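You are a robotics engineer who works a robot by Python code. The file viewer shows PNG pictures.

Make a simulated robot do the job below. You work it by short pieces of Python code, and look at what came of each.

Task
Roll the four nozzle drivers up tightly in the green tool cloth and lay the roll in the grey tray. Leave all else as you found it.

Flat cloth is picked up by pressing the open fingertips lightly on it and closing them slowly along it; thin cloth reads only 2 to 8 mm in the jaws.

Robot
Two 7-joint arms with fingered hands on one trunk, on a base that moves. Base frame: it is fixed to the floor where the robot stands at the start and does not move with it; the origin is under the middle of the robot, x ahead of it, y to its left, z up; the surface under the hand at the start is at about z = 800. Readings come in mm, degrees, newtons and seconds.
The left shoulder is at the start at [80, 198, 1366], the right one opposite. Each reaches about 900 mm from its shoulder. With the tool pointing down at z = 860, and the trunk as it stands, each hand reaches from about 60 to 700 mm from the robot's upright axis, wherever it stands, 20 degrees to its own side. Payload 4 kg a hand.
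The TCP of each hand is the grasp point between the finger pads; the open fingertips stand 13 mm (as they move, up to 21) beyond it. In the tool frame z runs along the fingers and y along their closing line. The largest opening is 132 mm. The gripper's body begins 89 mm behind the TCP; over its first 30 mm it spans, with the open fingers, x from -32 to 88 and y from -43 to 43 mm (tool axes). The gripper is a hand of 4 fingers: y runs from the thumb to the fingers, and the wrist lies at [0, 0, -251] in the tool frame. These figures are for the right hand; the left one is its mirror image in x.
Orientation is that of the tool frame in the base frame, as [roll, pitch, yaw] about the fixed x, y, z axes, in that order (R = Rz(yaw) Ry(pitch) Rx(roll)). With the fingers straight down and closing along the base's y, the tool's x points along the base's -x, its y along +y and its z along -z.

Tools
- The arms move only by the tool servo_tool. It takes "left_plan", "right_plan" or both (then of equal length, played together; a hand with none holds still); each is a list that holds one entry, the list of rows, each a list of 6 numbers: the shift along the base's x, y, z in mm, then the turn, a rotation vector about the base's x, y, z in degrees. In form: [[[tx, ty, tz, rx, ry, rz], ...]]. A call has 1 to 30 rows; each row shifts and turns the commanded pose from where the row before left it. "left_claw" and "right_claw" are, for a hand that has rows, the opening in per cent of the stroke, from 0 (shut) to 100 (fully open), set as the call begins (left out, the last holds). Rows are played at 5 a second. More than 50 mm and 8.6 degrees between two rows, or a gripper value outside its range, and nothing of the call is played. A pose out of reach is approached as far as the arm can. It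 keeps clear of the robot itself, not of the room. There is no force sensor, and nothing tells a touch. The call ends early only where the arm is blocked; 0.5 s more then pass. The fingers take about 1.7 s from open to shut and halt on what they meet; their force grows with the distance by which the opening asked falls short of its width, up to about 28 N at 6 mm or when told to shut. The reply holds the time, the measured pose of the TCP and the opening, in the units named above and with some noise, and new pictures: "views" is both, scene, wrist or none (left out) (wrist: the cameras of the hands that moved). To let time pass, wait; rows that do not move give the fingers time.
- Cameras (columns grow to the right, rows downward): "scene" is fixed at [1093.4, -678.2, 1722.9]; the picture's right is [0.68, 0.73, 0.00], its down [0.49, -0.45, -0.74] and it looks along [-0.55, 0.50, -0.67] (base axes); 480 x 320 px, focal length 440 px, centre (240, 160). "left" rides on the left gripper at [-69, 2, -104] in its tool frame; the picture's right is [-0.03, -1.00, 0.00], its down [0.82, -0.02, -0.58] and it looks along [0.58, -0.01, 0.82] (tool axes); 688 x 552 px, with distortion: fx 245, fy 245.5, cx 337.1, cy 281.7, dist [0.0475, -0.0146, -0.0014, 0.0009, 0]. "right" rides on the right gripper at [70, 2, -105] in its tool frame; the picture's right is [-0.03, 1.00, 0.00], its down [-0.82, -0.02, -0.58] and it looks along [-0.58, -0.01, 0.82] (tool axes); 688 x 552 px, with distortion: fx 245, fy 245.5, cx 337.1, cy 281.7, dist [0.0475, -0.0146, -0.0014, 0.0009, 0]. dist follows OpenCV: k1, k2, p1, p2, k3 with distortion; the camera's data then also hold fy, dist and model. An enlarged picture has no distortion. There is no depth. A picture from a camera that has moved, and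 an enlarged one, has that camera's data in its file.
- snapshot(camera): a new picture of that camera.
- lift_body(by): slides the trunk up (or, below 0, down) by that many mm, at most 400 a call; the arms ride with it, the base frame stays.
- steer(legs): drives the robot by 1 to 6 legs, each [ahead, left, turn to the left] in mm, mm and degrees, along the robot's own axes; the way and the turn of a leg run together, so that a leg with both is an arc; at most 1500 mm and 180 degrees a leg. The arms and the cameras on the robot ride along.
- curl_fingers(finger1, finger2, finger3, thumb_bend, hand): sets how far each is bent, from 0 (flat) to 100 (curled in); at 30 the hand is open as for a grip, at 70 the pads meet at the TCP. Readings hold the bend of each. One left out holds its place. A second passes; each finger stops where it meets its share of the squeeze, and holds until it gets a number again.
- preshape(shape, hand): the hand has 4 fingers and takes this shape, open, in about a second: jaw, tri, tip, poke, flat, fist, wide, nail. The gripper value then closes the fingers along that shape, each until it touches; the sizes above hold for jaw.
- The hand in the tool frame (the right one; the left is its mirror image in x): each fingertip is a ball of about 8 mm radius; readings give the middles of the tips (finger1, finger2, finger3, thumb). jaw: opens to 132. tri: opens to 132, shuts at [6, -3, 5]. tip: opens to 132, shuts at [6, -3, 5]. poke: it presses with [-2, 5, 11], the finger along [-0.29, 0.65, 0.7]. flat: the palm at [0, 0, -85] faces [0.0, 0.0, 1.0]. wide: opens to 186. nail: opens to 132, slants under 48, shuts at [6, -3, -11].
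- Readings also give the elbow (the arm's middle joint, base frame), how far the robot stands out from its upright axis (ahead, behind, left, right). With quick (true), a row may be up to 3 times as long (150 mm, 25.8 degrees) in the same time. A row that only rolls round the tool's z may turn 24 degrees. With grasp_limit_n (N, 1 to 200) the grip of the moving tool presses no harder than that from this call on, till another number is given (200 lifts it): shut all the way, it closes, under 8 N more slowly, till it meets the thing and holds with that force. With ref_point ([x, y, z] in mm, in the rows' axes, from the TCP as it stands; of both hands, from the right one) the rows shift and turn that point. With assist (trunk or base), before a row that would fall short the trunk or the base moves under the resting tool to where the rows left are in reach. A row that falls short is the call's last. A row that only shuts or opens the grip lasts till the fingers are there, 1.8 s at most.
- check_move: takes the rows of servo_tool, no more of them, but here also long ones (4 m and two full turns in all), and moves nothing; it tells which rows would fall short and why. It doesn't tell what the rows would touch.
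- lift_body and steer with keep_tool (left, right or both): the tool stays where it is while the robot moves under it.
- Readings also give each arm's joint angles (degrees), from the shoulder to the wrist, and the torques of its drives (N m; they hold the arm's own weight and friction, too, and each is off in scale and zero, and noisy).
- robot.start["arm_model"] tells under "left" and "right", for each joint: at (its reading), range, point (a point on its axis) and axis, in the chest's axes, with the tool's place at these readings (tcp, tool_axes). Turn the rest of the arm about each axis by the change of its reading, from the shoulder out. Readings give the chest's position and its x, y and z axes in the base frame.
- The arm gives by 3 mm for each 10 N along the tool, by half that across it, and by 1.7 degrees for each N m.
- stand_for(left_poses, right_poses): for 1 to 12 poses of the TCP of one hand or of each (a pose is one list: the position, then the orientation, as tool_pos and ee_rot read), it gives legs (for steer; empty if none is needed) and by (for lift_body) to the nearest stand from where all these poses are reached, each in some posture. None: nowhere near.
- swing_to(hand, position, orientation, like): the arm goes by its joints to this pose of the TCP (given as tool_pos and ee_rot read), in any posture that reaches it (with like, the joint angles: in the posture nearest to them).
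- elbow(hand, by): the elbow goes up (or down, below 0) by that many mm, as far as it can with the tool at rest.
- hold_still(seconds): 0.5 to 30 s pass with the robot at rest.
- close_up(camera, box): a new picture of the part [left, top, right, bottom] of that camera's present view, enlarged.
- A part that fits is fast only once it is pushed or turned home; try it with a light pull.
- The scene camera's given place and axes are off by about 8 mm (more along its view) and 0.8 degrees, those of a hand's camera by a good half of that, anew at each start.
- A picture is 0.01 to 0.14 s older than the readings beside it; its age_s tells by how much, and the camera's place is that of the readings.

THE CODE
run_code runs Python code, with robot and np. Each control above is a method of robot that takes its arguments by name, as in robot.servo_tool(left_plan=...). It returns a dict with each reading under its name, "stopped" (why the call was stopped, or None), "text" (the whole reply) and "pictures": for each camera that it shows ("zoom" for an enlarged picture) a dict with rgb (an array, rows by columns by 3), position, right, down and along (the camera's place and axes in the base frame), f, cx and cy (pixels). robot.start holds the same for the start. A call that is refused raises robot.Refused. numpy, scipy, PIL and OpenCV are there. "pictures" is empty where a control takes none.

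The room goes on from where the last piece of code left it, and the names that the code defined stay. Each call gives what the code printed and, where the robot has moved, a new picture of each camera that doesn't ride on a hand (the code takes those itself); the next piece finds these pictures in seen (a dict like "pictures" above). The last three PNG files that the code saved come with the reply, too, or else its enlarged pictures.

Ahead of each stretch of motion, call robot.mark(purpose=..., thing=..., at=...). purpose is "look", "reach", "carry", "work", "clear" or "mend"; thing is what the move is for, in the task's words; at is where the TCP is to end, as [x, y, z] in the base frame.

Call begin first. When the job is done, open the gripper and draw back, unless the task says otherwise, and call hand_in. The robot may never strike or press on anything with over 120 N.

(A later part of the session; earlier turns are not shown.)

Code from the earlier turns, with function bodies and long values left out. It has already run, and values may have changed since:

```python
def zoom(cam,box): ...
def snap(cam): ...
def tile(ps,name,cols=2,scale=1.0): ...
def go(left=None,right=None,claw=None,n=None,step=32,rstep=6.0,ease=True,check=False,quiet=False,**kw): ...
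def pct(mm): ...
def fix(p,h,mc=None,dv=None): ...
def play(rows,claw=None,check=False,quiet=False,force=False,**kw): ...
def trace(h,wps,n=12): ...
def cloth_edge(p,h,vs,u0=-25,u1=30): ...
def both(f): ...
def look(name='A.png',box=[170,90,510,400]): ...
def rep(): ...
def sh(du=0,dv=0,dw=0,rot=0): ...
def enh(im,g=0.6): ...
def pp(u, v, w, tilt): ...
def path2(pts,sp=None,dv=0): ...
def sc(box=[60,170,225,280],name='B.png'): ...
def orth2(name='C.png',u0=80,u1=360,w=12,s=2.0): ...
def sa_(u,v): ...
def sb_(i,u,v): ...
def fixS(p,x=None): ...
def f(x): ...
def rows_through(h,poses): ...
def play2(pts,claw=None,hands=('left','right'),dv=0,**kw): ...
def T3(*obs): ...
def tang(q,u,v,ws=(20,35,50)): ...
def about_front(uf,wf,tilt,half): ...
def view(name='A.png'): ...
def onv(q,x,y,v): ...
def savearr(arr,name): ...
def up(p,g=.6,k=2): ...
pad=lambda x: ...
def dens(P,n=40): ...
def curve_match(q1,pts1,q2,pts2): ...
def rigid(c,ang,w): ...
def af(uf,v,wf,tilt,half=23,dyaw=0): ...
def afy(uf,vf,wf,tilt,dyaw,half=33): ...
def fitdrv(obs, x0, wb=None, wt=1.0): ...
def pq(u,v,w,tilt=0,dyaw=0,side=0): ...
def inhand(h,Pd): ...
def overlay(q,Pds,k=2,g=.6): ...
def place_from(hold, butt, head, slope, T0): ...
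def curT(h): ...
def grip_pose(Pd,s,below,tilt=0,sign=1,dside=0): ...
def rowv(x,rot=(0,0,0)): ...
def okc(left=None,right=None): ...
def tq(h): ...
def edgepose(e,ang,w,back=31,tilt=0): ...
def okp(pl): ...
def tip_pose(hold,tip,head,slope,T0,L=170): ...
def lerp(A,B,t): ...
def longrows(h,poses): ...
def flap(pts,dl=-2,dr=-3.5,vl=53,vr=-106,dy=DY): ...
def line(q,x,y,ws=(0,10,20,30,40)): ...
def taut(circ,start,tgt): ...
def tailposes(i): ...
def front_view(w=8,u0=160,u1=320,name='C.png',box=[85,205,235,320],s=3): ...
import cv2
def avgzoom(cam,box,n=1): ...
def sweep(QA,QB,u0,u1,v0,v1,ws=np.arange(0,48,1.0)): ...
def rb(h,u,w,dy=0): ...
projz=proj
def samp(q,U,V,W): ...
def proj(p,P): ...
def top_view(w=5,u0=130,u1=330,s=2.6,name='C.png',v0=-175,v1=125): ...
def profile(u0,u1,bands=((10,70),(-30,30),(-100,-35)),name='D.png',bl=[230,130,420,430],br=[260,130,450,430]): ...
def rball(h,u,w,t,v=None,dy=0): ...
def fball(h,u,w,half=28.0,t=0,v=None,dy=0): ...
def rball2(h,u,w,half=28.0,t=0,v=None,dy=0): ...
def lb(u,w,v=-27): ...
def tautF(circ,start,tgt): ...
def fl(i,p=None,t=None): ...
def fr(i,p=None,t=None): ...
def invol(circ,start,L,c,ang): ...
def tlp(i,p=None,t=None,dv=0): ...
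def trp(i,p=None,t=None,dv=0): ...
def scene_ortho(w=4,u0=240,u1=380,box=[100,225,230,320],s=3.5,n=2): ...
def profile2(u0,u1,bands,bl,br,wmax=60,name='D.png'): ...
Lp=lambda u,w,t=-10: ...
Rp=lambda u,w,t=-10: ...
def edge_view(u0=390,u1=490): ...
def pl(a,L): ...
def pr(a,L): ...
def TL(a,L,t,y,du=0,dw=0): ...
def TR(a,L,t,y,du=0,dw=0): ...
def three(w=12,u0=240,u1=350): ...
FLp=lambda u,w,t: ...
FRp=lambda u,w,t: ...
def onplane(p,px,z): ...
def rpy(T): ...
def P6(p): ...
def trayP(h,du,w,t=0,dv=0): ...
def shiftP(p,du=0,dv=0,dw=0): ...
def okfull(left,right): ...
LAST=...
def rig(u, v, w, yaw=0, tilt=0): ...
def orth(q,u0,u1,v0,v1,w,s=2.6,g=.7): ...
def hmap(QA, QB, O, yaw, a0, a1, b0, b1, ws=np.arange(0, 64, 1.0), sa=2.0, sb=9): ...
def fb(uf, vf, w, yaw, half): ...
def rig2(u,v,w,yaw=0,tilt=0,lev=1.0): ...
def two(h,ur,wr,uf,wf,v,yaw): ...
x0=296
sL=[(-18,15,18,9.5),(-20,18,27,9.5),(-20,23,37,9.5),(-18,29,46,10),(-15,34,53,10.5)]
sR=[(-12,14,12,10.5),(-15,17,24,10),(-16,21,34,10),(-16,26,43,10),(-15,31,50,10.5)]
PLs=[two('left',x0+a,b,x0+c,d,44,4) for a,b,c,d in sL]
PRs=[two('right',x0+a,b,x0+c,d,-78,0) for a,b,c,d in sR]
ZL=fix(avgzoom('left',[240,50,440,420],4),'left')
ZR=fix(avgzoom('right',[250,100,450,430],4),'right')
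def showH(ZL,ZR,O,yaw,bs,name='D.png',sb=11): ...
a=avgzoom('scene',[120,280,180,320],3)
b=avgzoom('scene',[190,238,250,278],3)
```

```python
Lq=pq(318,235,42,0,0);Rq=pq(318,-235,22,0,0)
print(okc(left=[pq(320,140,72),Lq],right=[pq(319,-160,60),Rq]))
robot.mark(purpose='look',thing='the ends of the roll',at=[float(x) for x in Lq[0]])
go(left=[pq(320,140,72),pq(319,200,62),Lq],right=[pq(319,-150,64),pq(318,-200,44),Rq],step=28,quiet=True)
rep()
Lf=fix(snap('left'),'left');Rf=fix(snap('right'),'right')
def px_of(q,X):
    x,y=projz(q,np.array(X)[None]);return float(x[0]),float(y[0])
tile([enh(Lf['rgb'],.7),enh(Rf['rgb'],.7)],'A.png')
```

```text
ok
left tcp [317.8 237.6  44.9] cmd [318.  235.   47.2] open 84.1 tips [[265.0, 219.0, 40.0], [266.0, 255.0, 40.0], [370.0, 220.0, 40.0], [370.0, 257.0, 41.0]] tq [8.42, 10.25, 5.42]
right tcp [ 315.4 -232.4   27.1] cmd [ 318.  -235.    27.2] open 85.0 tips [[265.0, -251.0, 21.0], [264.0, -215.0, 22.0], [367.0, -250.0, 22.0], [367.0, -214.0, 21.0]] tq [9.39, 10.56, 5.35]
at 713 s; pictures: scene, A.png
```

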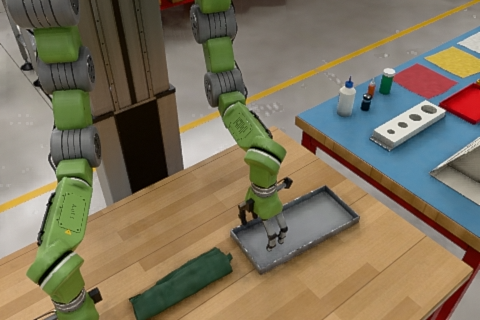

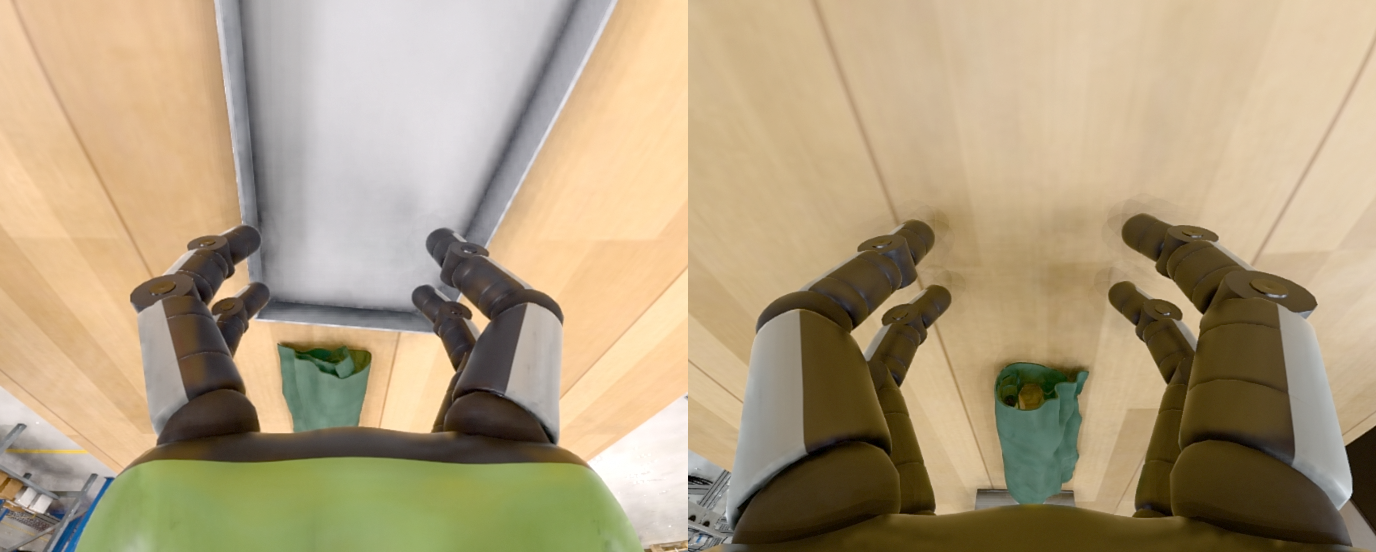

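```python
a=avgzoom('left',[268,322,382,412],4);b=avgzoom('right',[294,345,408,435],4)
f=lambda q:cv2.resize(enh(q['rgb'],.45)[::-1,::-1].copy(),None,fx=1.0,fy=1.0)
tile([f(a),f(b)],'A.png')
a=avgzoom('scene',[120,235,245,320],3);savearr(cv2.resize(enh(a['rgb'],.55),None,fx=2.4,fy=2.4,interpolation=cv2.INTER_CUBIC),'B.png')
```

```text
at 713 s; pictures: A.png, B.png
```

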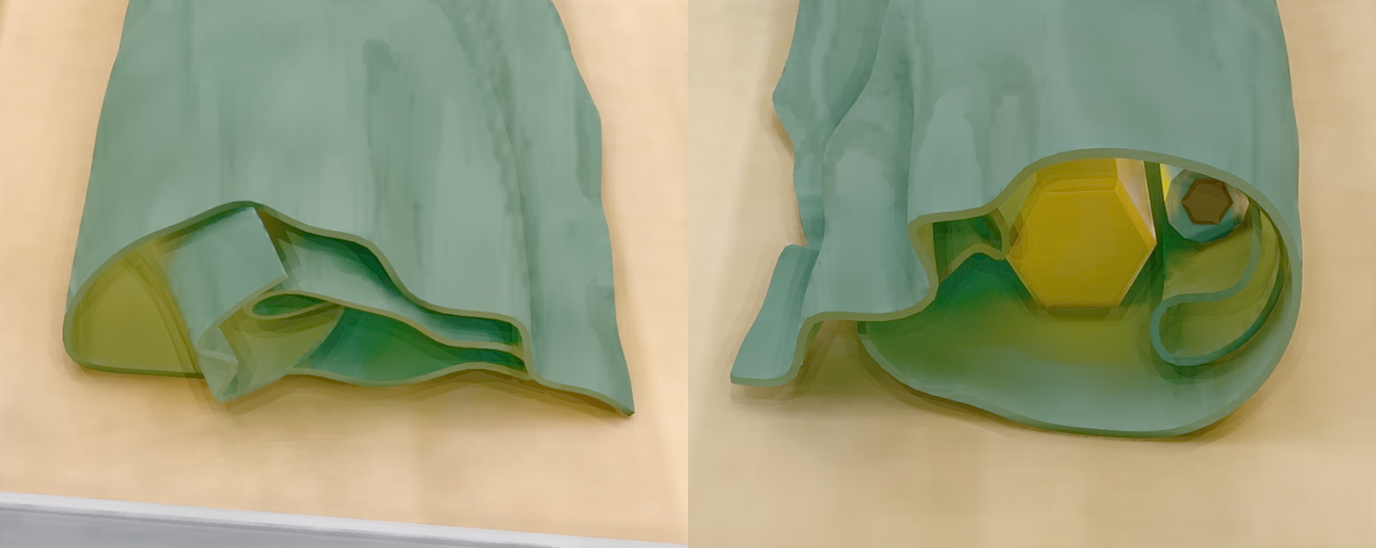

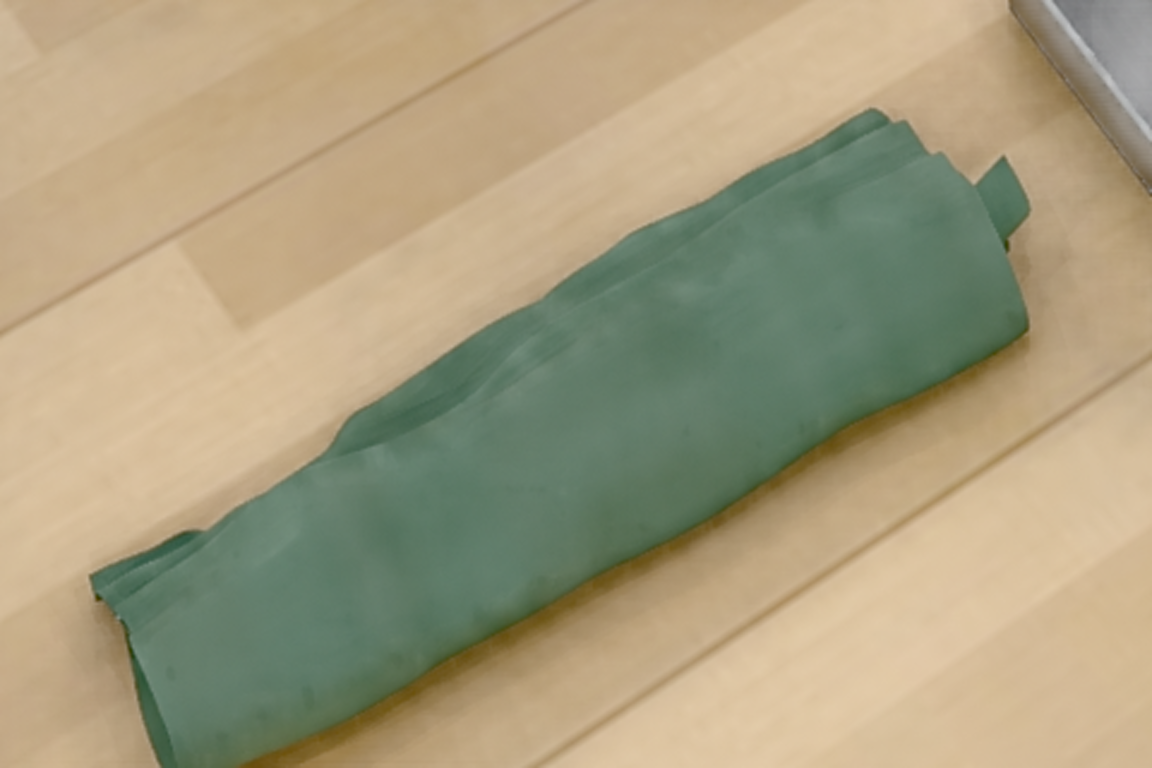

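```python
def fbp(uf,v,w,half=26.5,t=3,yaw=0):
    return pq(uf-half*np.cos(np.radians(t)),v,w+half*np.sin(np.radians(t)),t,yaw)
robot.mark(purpose='mend',thing='tail of the green tool cloth',at=[float(x) for x in fbp(271,75,8)[0]])
go(left=[pq(300,180,66,0,0),fbp(272,95,62),fbp(270,75,36),fbp(271,75,14)],right=[pq(290,-190,45,0,0),fbp(270,-70,58),fbp(272,-45,36),fbp(274,-45,14)],claw={'left':pct(37),'right':pct(37)},step=26,quiet=True)
rep();view()
```

```text
left tcp [242.2  75.7  20.4] cmd [244.8  75.   20.6] open 36.7 tips [[216.0, 58.0, 17.0], [216.0, 94.0, 16.0], [268.0, 58.0, 15.0], [268.0, 94.0, 14.0]] tq [9.15, 10.7, 5.61]
right tcp [247.9 -44.   19.5] cmd [247.8 -45.   20.6] open 37.6 tips [[222.0, -62.0, 16.0], [221.0, -26.0, 17.0], [274.0, -62.0, 13.0], [275.0, -26.0, 13.0]] tq [3.57, 8.69, 5.25]
at 716 s; pictures: scene, A.png
```

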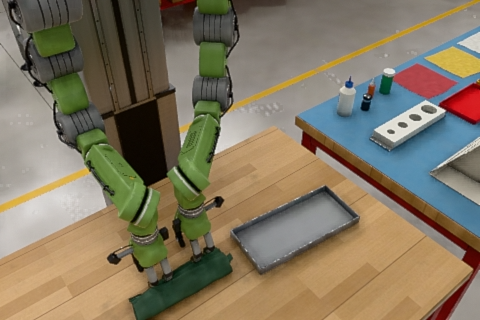

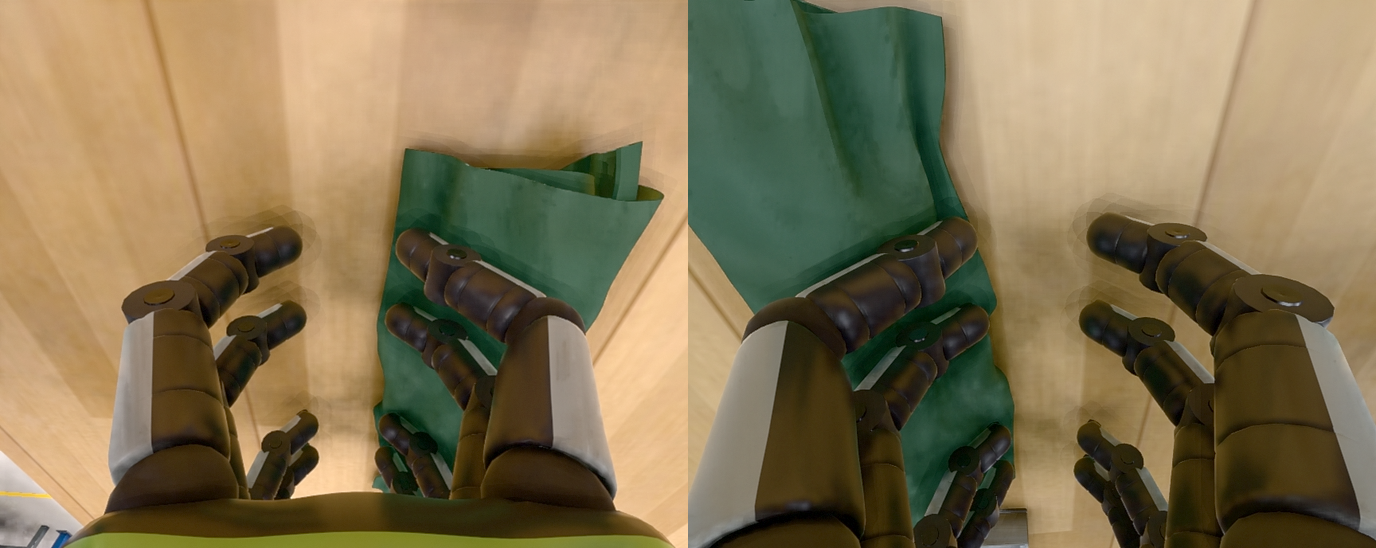

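```python
go(left=[fbp(271.5,75,6.8)],right=[fbp(274,-45,7.6)],step=5,quiet=True)
go(left=[fbp(226,75,6.8)],right=[fbp(226,-45,7.6)],step=11,quiet=True)
rep();view();sc([95,205,245,320])
```

```text
left tcp [197.9  74.5  16. ] cmd [199.8  75.   13.4] open 37.2 tips [[172.0, 57.0, 13.0], [172.0, 92.0, 11.0], [224.0, 57.0, 10.0], [224.0, 93.0, 9.0]] tq [7.37, 8.36, 4.19]
right tcp [201.3 -42.   16.7] cmd [199.8 -45.   14.2] open 36.9 tips [[175.0, -24.0, 14.0], [175.0, -60.0, 13.0], [227.0, -61.0, 10.0], [228.0, -24.0, 10.0]] tq [-0.76, 5.38, 3.16]
at 719 s; pictures: scene, A.png, B.png
```

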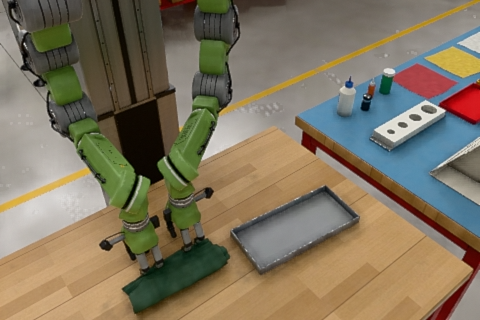

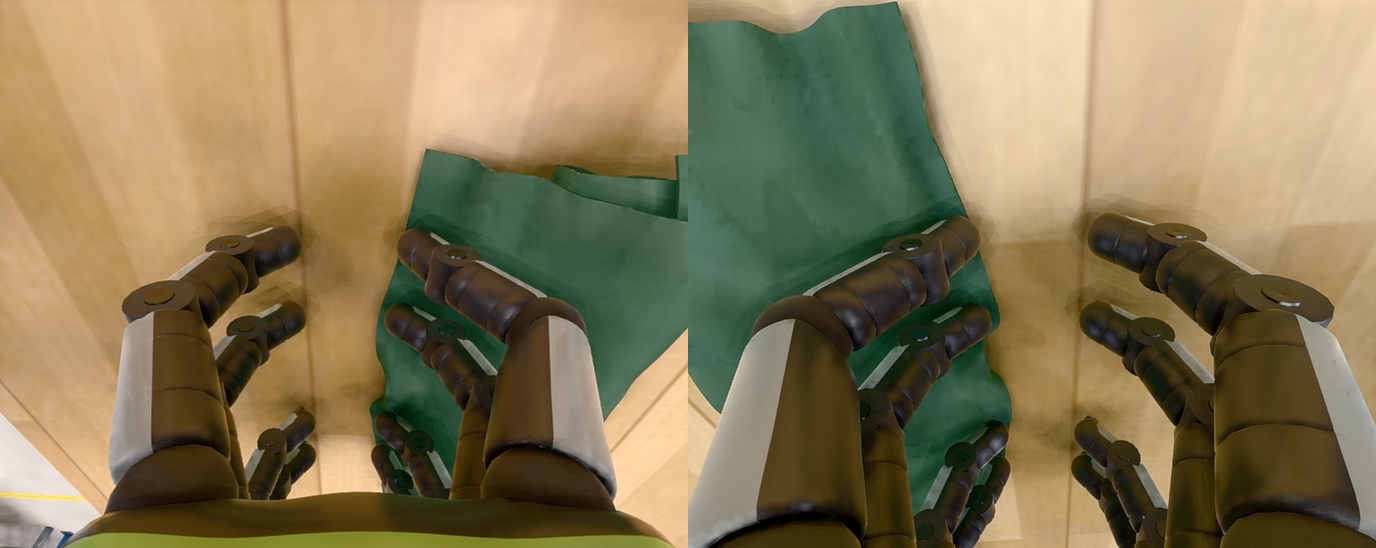

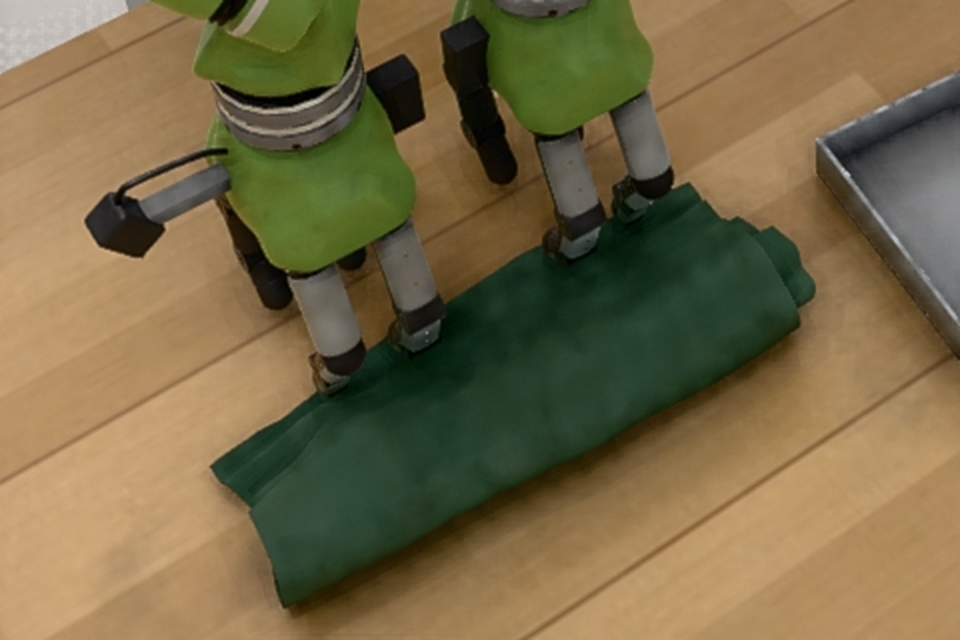

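```python
go(left=[fbp(225,75,16),pq(212,75,42,0,0),pq(238,75,52,0,0)],right=[fbp(225,-45,16),pq(212,-45,42,0,0),pq(238,-45,52,0,0)],claw={'left':pct(30),'right':pct(30)},step=16,quiet=True)
rep();view();sc([95,205,245,320])
Lf,Rf=top_view(w=4,u0=200,u1=350,s=3.5,v0=-145,v1=155)
```

```text
left tcp [235.7  77.1  59. ] cmd [238.   75.   57.2] open 29.0 tips [[213.0, 59.0, 54.0], [212.0, 95.0, 54.0], [259.0, 59.0, 55.0], [259.0, 97.0, 54.0]] tq [8.88, 10.85, 6.07]
right tcp [238.6 -43.1  55.1] cmd [238.  -45.   57.2] open 30.7 tips [[216.0, -60.0, 50.0], [217.0, -25.0, 50.0], [262.0, -61.0, 50.0], [262.0, -25.0, 50.0]] tq [3.06, 8.45, 5.22]
at 721 s; pictures: scene, A.png, B.png, C.png
```

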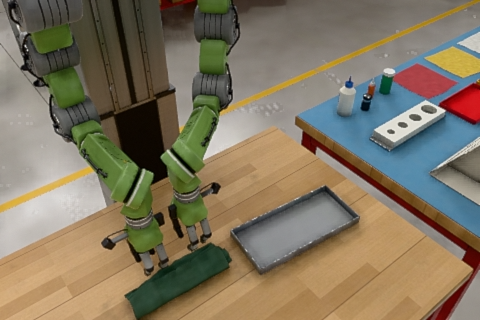

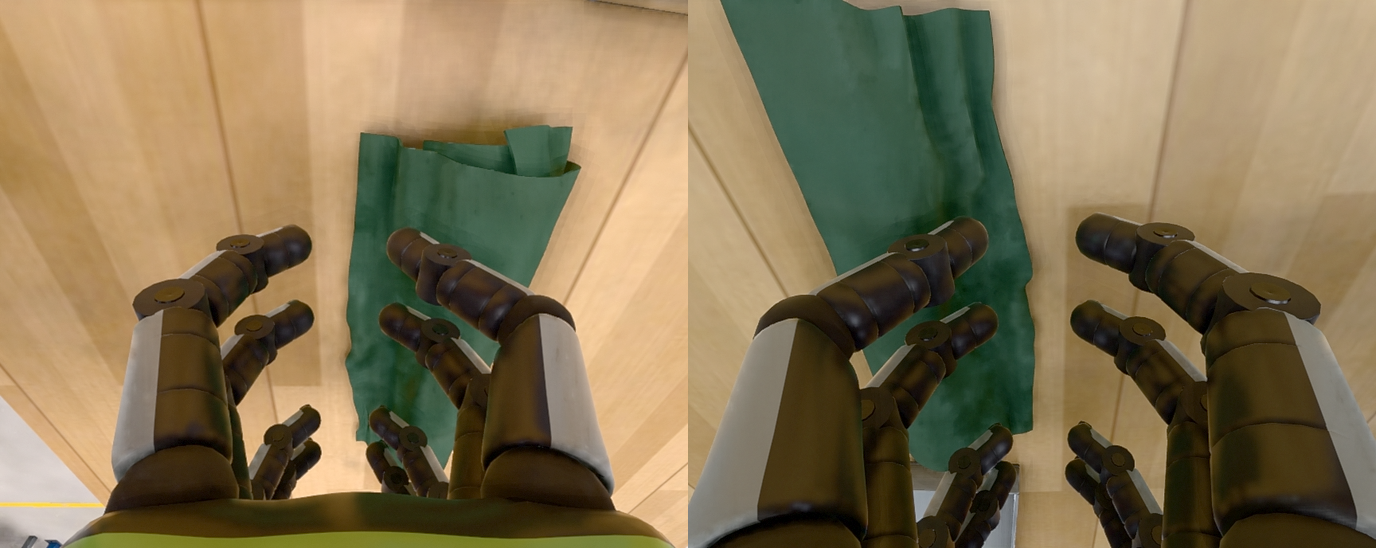

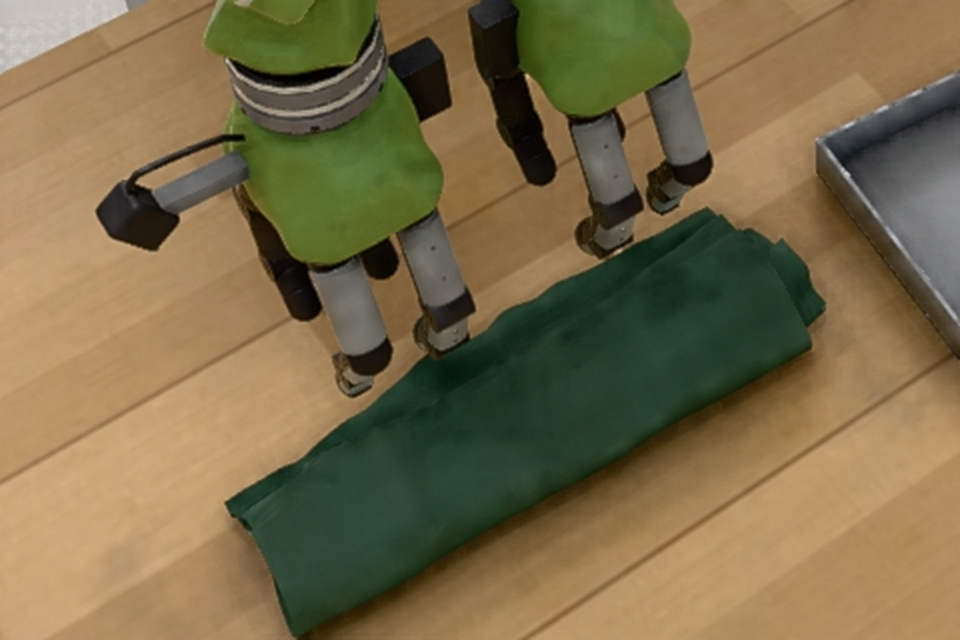

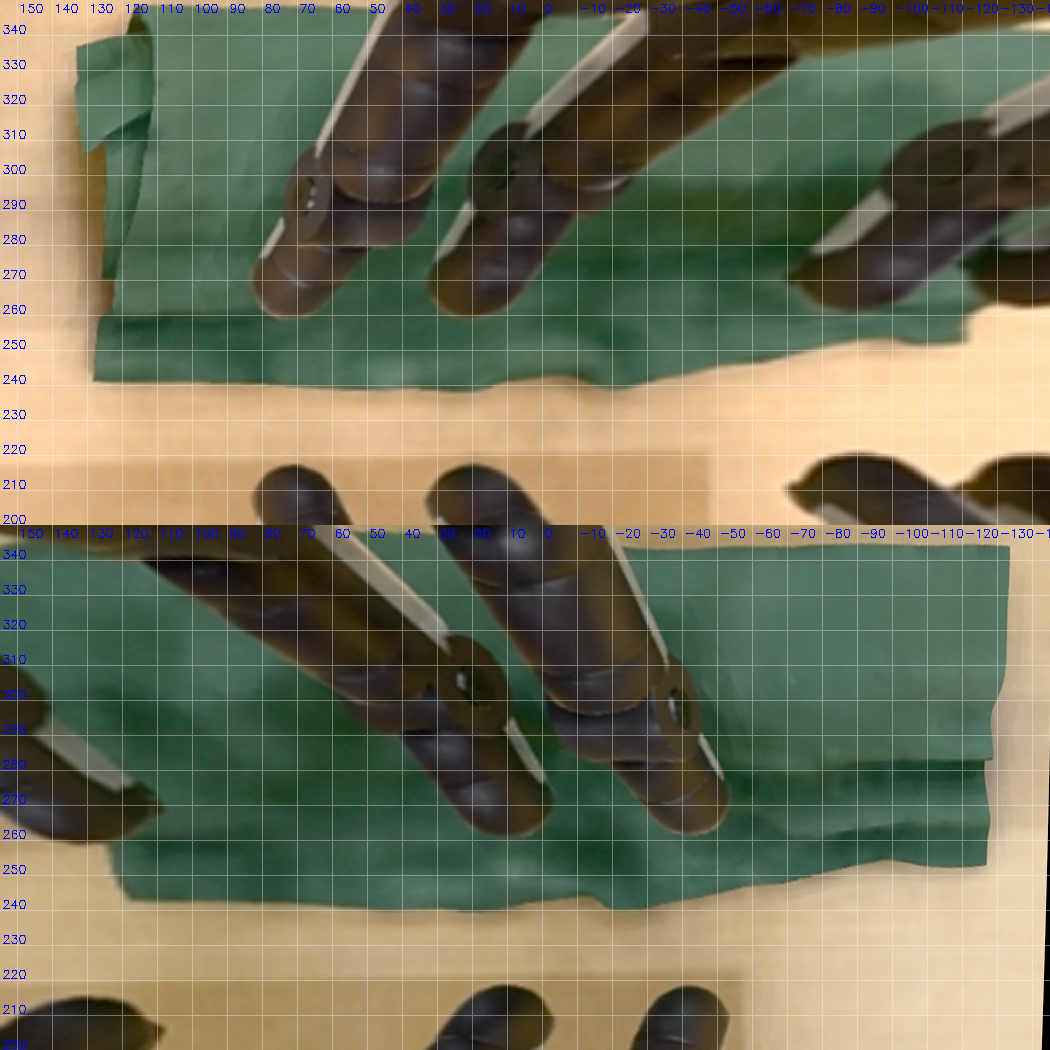

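```python
go(left=[fbp(252,75,36),fbp(250,75,14),fbp(250,75,6.8)],right=[fbp(252,-45,36),fbp(251,-45,14),fbp(251,-45,7.8)],claw={'left':pct(34),'right':pct(34)},step=14,quiet=True)
go(left=[fbp(178,75,6.8)],right=[fbp(178,-45,7.6)],step=13,quiet=True)
rep();sc([85,195,235,310],'D.png')
go(left=[fbp(177,75,16),pq(166,75,42,0,0),pq(200,75,52,0,0)],right=[fbp(177,-45,16),pq(166,-45,42,0,0),pq(200,-45,52,0,0)],step=16,quiet=True)
rep();sc([85,195,235,310])
Lf,Rf=top_view(w=4,u0=160,u1=310,s=3.5,v0=-145,v1=155)
```

```text
left tcp [151.   75.4  16. ] cmd [151.8  75.   13.4] open 33.0 tips [[126.0, 57.0, 11.0], [125.0, 94.0, 10.0], [175.0, 57.0, 10.0], [176.0, 93.0, 8.0]] tq [4.31, 7.37, 3.3]
right tcp [153.1 -42.4  16. ] cmd [151.8 -45.   14.2] open 35.4 tips [[128.0, -61.0, 12.0], [128.0, -24.0, 12.0], [178.0, -60.0, 10.0], [178.0, -24.0, 10.0]] tq [-2.42, 3.9, 3.09]
left tcp [199.   77.   58.6] cmd [200.   75.   57.2] open 31.3 tips [[174.0, 59.0, 53.0], [174.0, 96.0, 52.0], [224.0, 59.0, 53.0], [224.0, 96.0, 51.0]] tq [8.36, 10.03, 5.46]
right tcp [200.1 -44.6  55.1] cmd [200.  -45.   57.2] open 33.6 tips [[175.0, -63.0, 50.0], [175.0, -26.0, 50.0], [225.0, -64.0, 50.0], [225.0, -27.0, 49.0]] tq [0.07, 7.96, 5.28]
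at 727 s; pictures: scene, D.png, B.png, C.png
```

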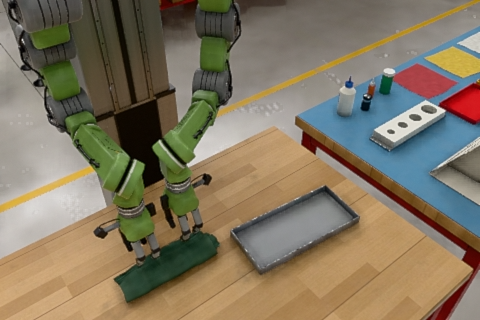

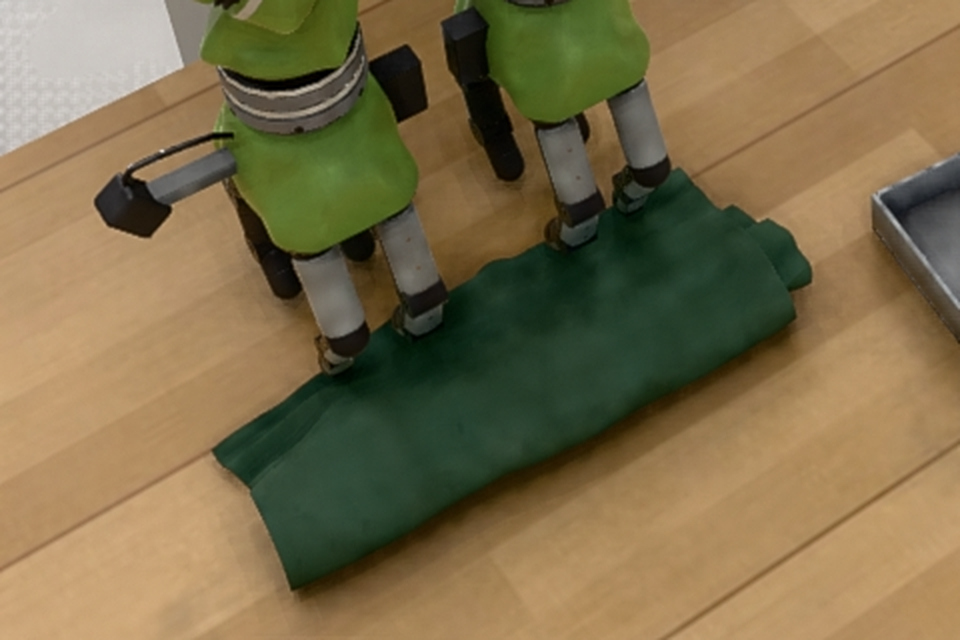

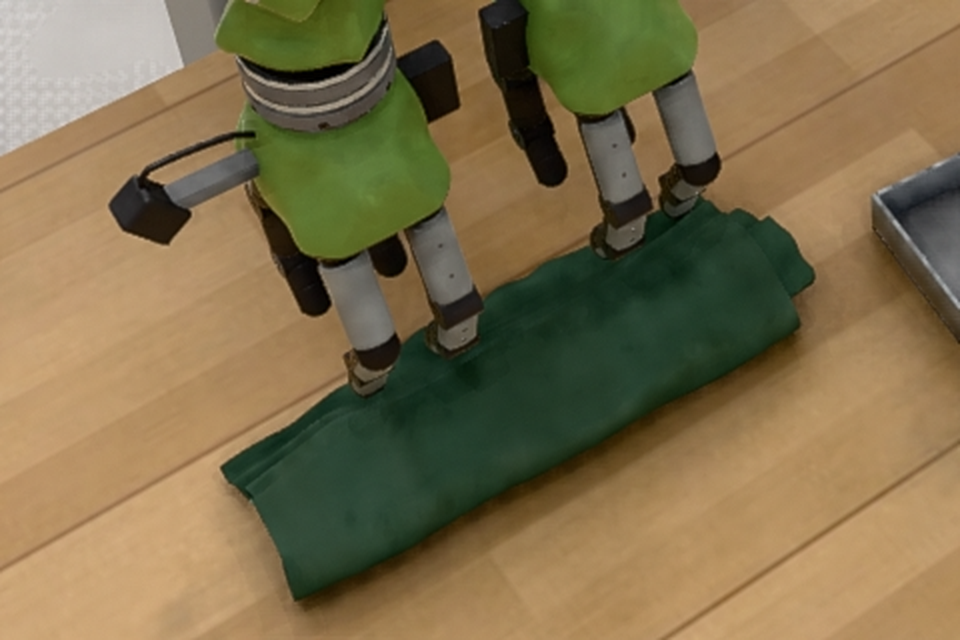

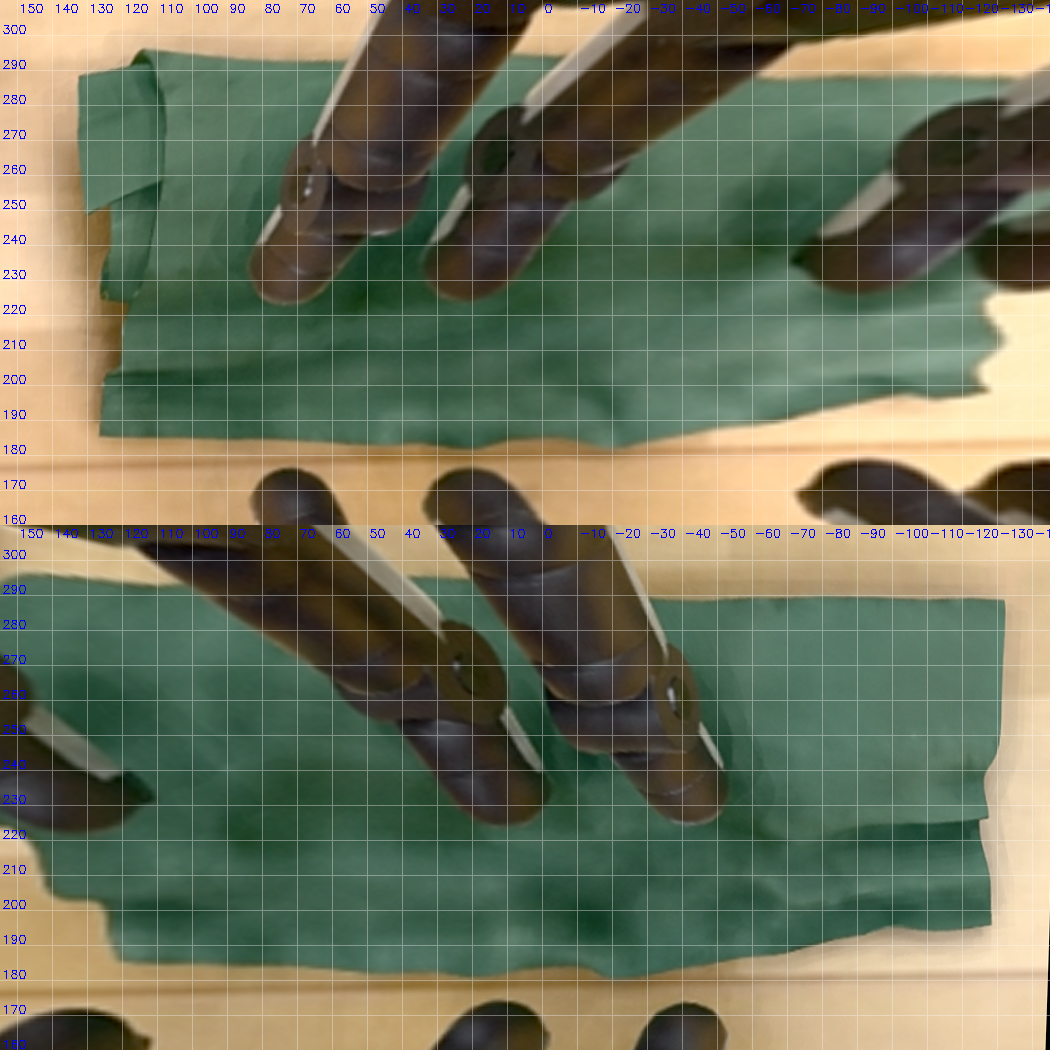

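```python
cL=lambda w,du=1.5,dv=-1.5:pq(184.4+du,92.8+dv,w,0,-62)
cR=lambda w,du=-0.5,dv=-1:pq(192.4+du,-88.4+dv,w,0,68)
print(okc(left=[cL(40),cL(7)],right=[cR(40),cR(7)]))
robot.mark(purpose='mend',thing='corners of the green tool cloth',at=[float(x) for x in cL(7)[0]])
go(left=[cL(40),cL(20)],right=[cR(42),cR(22)],claw={'left':pct(31),'right':pct(31)},step=20,rstep=7,quiet=True)
rep();view();sc([85,195,235,310])
```

```text
ok
left tcp [184.1  91.8  24.1] cmd [185.9  91.3  25.2] open 29.9 tips [[157.0, 105.0, 18.0], [179.0, 64.0, 17.0], [189.0, 121.0, 20.0], [212.0, 80.0, 18.0]] tq [6.03, 9.8, 5.95]
right tcp [192.7 -86.1  27. ] cmd [191.9 -89.4  27.2] open 31.8 tips [[167.0, -101.0, 22.0], [184.0, -59.0, 22.0], [202.0, -114.0, 22.0], [220.0, -71.0, 22.0]] tq [0.72, 8.15, 5.68]
at 730 s; pictures: scene, A.png, B.png
```

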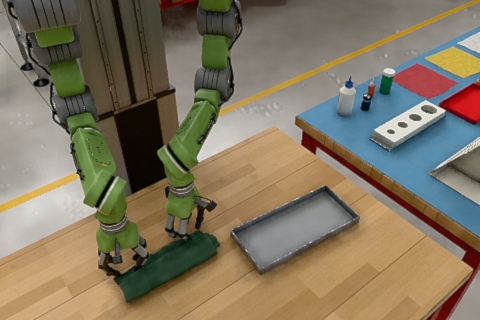

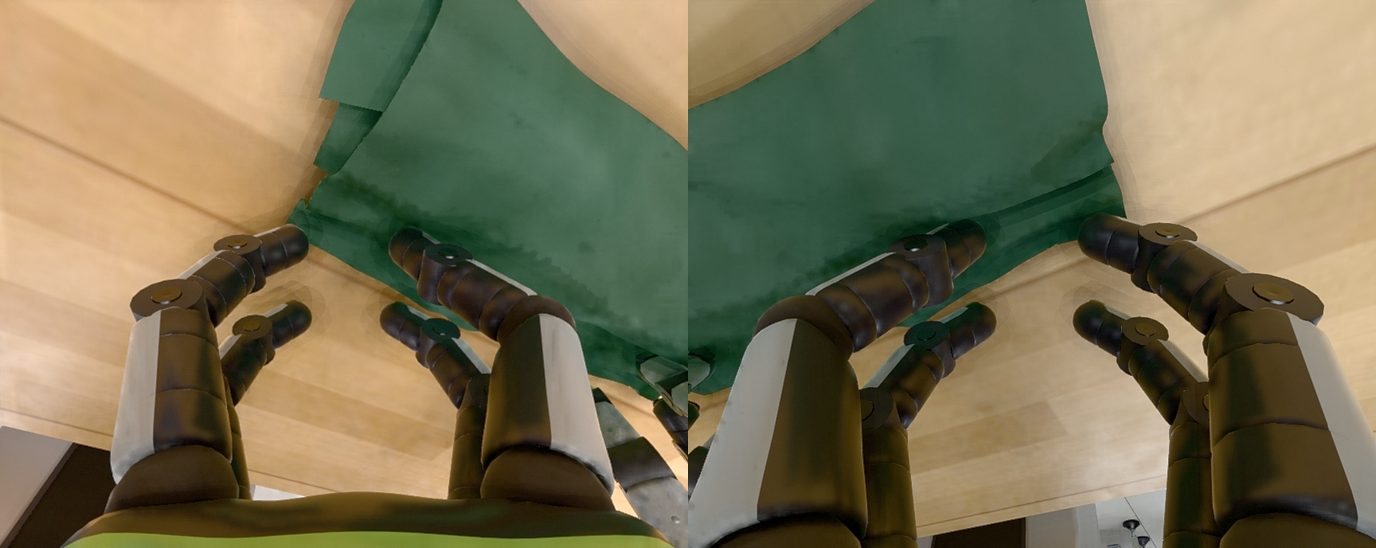

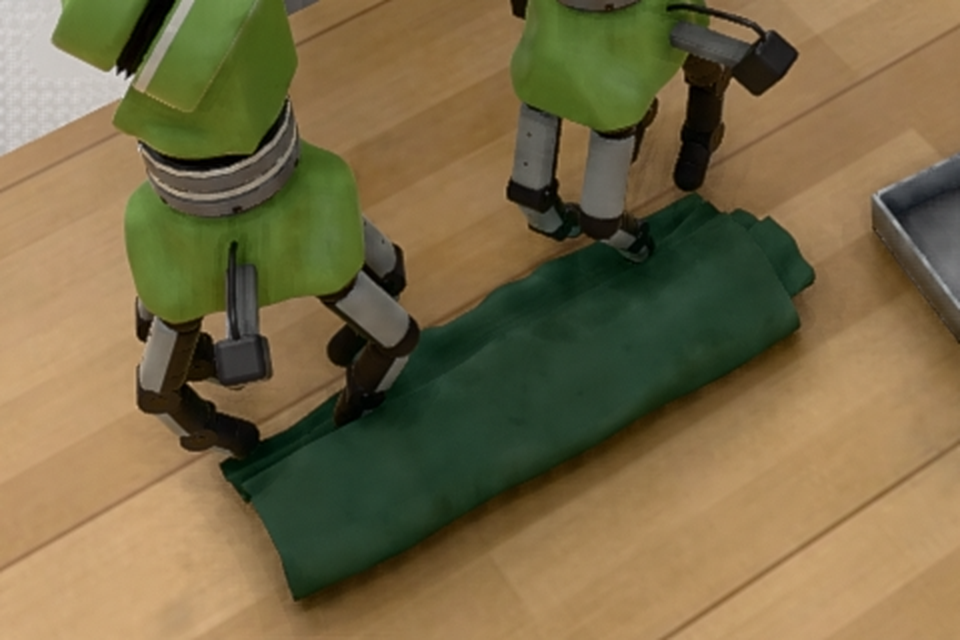

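```python
go(left=[cL(8,4.5,-2)],right=[cR(7,1,-1.5)],step=7,quiet=True)
rep()
dL=np.array([np.cos(np.radians(-62)),np.sin(np.radians(-62))]);dR=np.array([np.cos(np.radians(68)),np.sin(np.radians(68))])
play({'left':[sh(*(dL*k)) for k in (4,6,4,0,0)],'right':[sh(*(dR*k)) for k in (4,6,4,0,0)]},claw={'left':0,'right':0},quiet=True,grasp_limit_n=14)
rep()
a=zoom('left',[250,120,430,340]);b=zoom('right',[250,120,430,340]);tile([enh(a['rgb'],.6),enh(b['rgb'],.6)],'A.png')
```

```text
left tcp [186.6  92.2  15.4] cmd [188.9  90.8  13.2] open 29.9 tips [[159.0, 105.0, 9.0], [182.0, 64.0, 9.0], [191.0, 122.0, 11.0], [215.0, 81.0, 10.0]] tq [6.58, 8.76, 4.26]
right tcp [192.5 -87.4  14. ] cmd [193.4 -89.9  12.2] open 32.0 tips [[166.0, -103.0, 9.0], [184.0, -60.0, 9.0], [201.0, -116.0, 9.0], [218.0, -72.0, 9.0]] tq [0.33, 5.97, 3.92]
left tcp [192.3  80.   15.4] cmd [195.5  78.4  13.2] open 0.0 tips [[174.0, 78.0, 7.0], [179.0, 65.0, 8.0], [203.0, 97.0, 9.0], [212.0, 83.0, 10.0]] tq [6.0, 8.72, 4.61]
right tcp [197.9 -75.9  16. ] cmd [198.6 -76.9  12.2] open 0.3 tips [[178.0, -75.0, 10.0], [184.0, -63.0, 10.0], [212.0, -91.0, 9.0], [216.0, -78.0, 10.0]] tq [-1.1, 4.89, 3.61]
at 733 s; pictures: scene, A.png
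```

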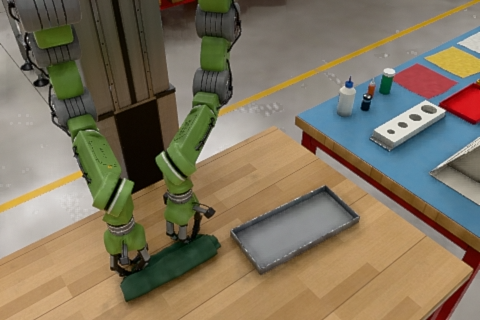

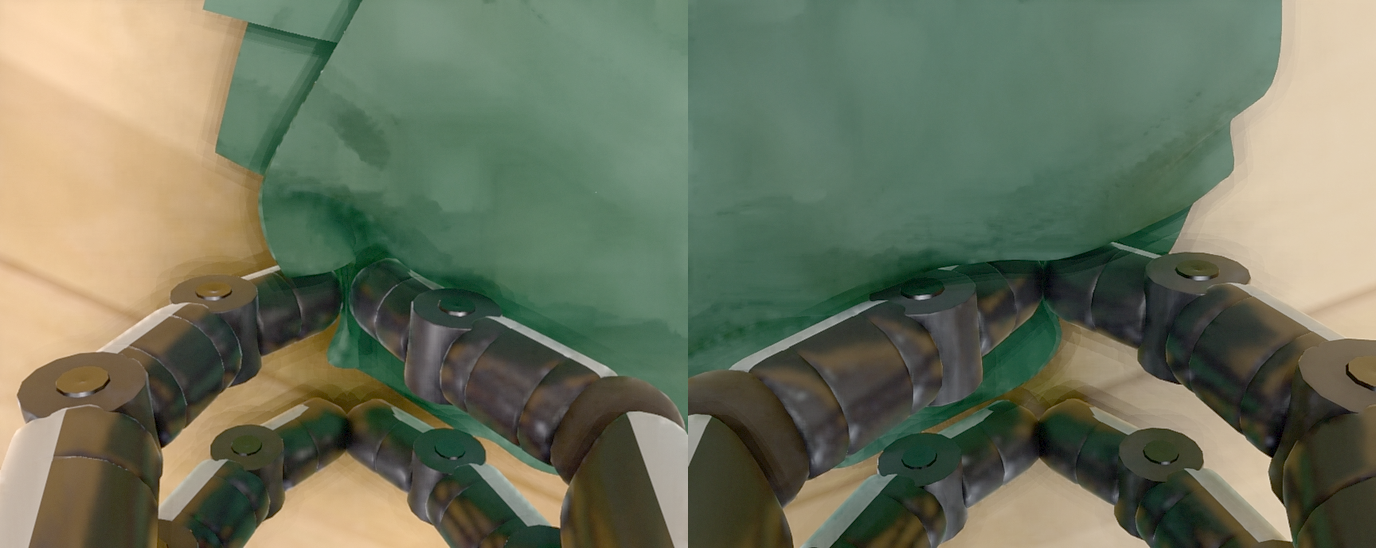

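```python
rows=[sh(-0.5,0,4),sh(0,0,8),sh(0.5,0,9),sh(1,0,5)]
play({'left':rows,'right':rows},quiet=True)
rep()
a=zoom('left',[230,100,450,380]);b=zoom('right',[230,100,450,380]);tile([enh(a['rgb'],.6),enh(b['rgb'],.6)],'A.png');sc([85,195,235,310])
```

```text
left tcp [194.8  79.2  39.6] cmd [196.5  78.4  39.2] open 0.0 tips [[181.0, 66.0, 33.0], [177.0, 75.0, 32.0], [214.0, 81.0, 33.0], [206.0, 96.0, 34.0]] tq [8.02, 9.81, 5.21]
right tcp [199.9 -75.   39. ] cmd [199.6 -76.9  38.2] open 0.3 tips [[180.0, -74.0, 33.0], [186.0, -63.0, 32.0], [215.0, -88.0, 33.0], [218.0, -79.0, 32.0]] tq [1.55, 7.65, 5.04]
at 736 s; pictures: scene, A.png, B.png
```

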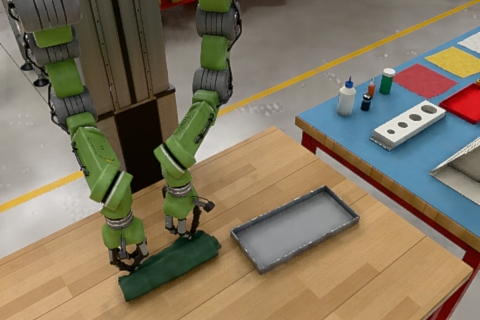

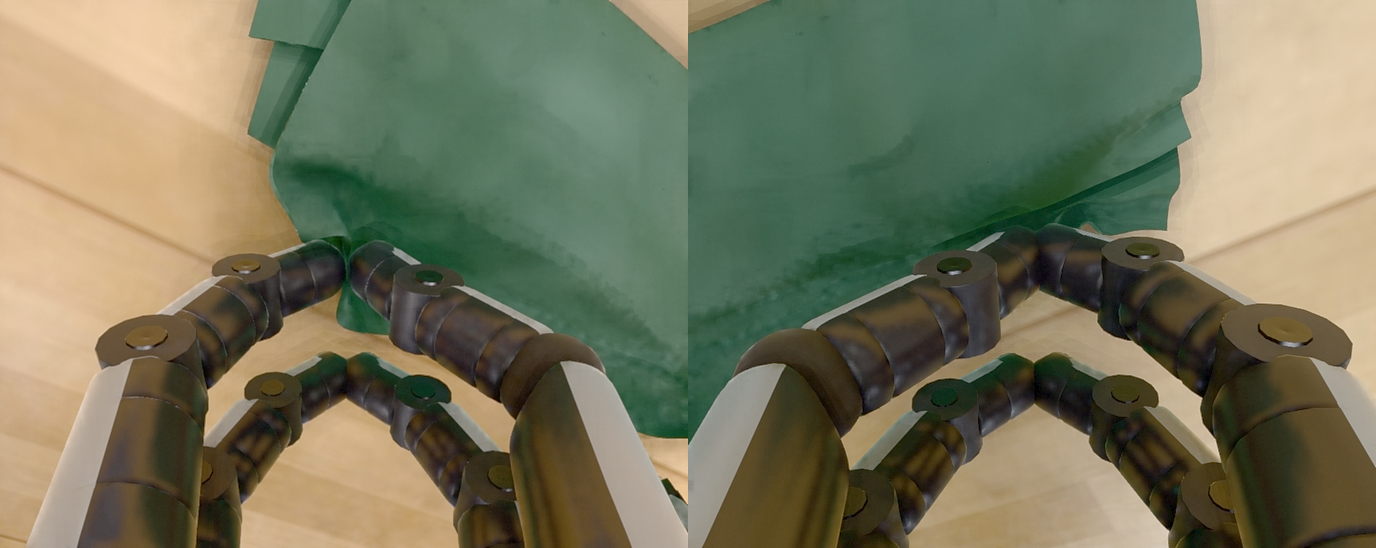

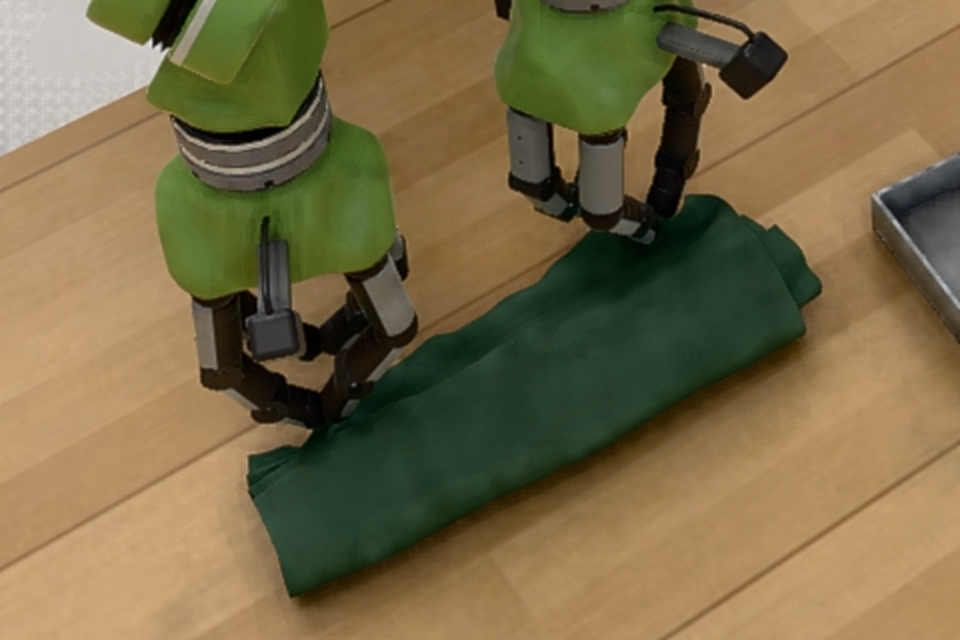

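```python
def pqL(u,v,w,yaw,t=0):   # pose by the left hand's holding (camera-side) pair
    y=np.radians(yaw);return pq(u+18*np.sin(y),v-18*np.cos(y),w,t,yaw)
robot.mark(purpose='mend',thing='tail of the green tool cloth',at=[float(x) for x in pqL(262,88,102,-30)[0]])
go(left=[pqL(213,88,58,-56),pqL(230,88,86,-45),pqL(264,88,103,-30)],right=[pq(198,-72,60,0,50),pq(205,-68,85,0,25),pq(215,-66,95,0,0)],claw={'right':pct(45)},step=16,rstep=7,quiet=True)
rep();view();sc([85,185,235,300])
Lf,Rf=top_view(w=40,u0=180,u1=320,s=3.5,v0=-145,v1=155)
```

```text
left tcp [254.5  73.6 108.5] cmd [255.   72.4 108.2] open 0.0 tips [[242.0, 60.0, 101.0], [250.0, 55.0, 102.0], [255.0, 94.0, 103.0], [269.0, 85.0, 101.0]] tq [9.4, 11.37, 6.16]
right tcp [215.9 -65.1  99.3] cmd [215.  -66.  100.2] open 45.1 tips [[185.0, -83.0, 93.0], [186.0, -47.0, 94.0], [247.0, -83.0, 95.0], [247.0, -47.0, 94.0]] tq [1.77, 8.71, 5.19]
at 740 s; pictures: scene, A.png, B.png, C.png
```

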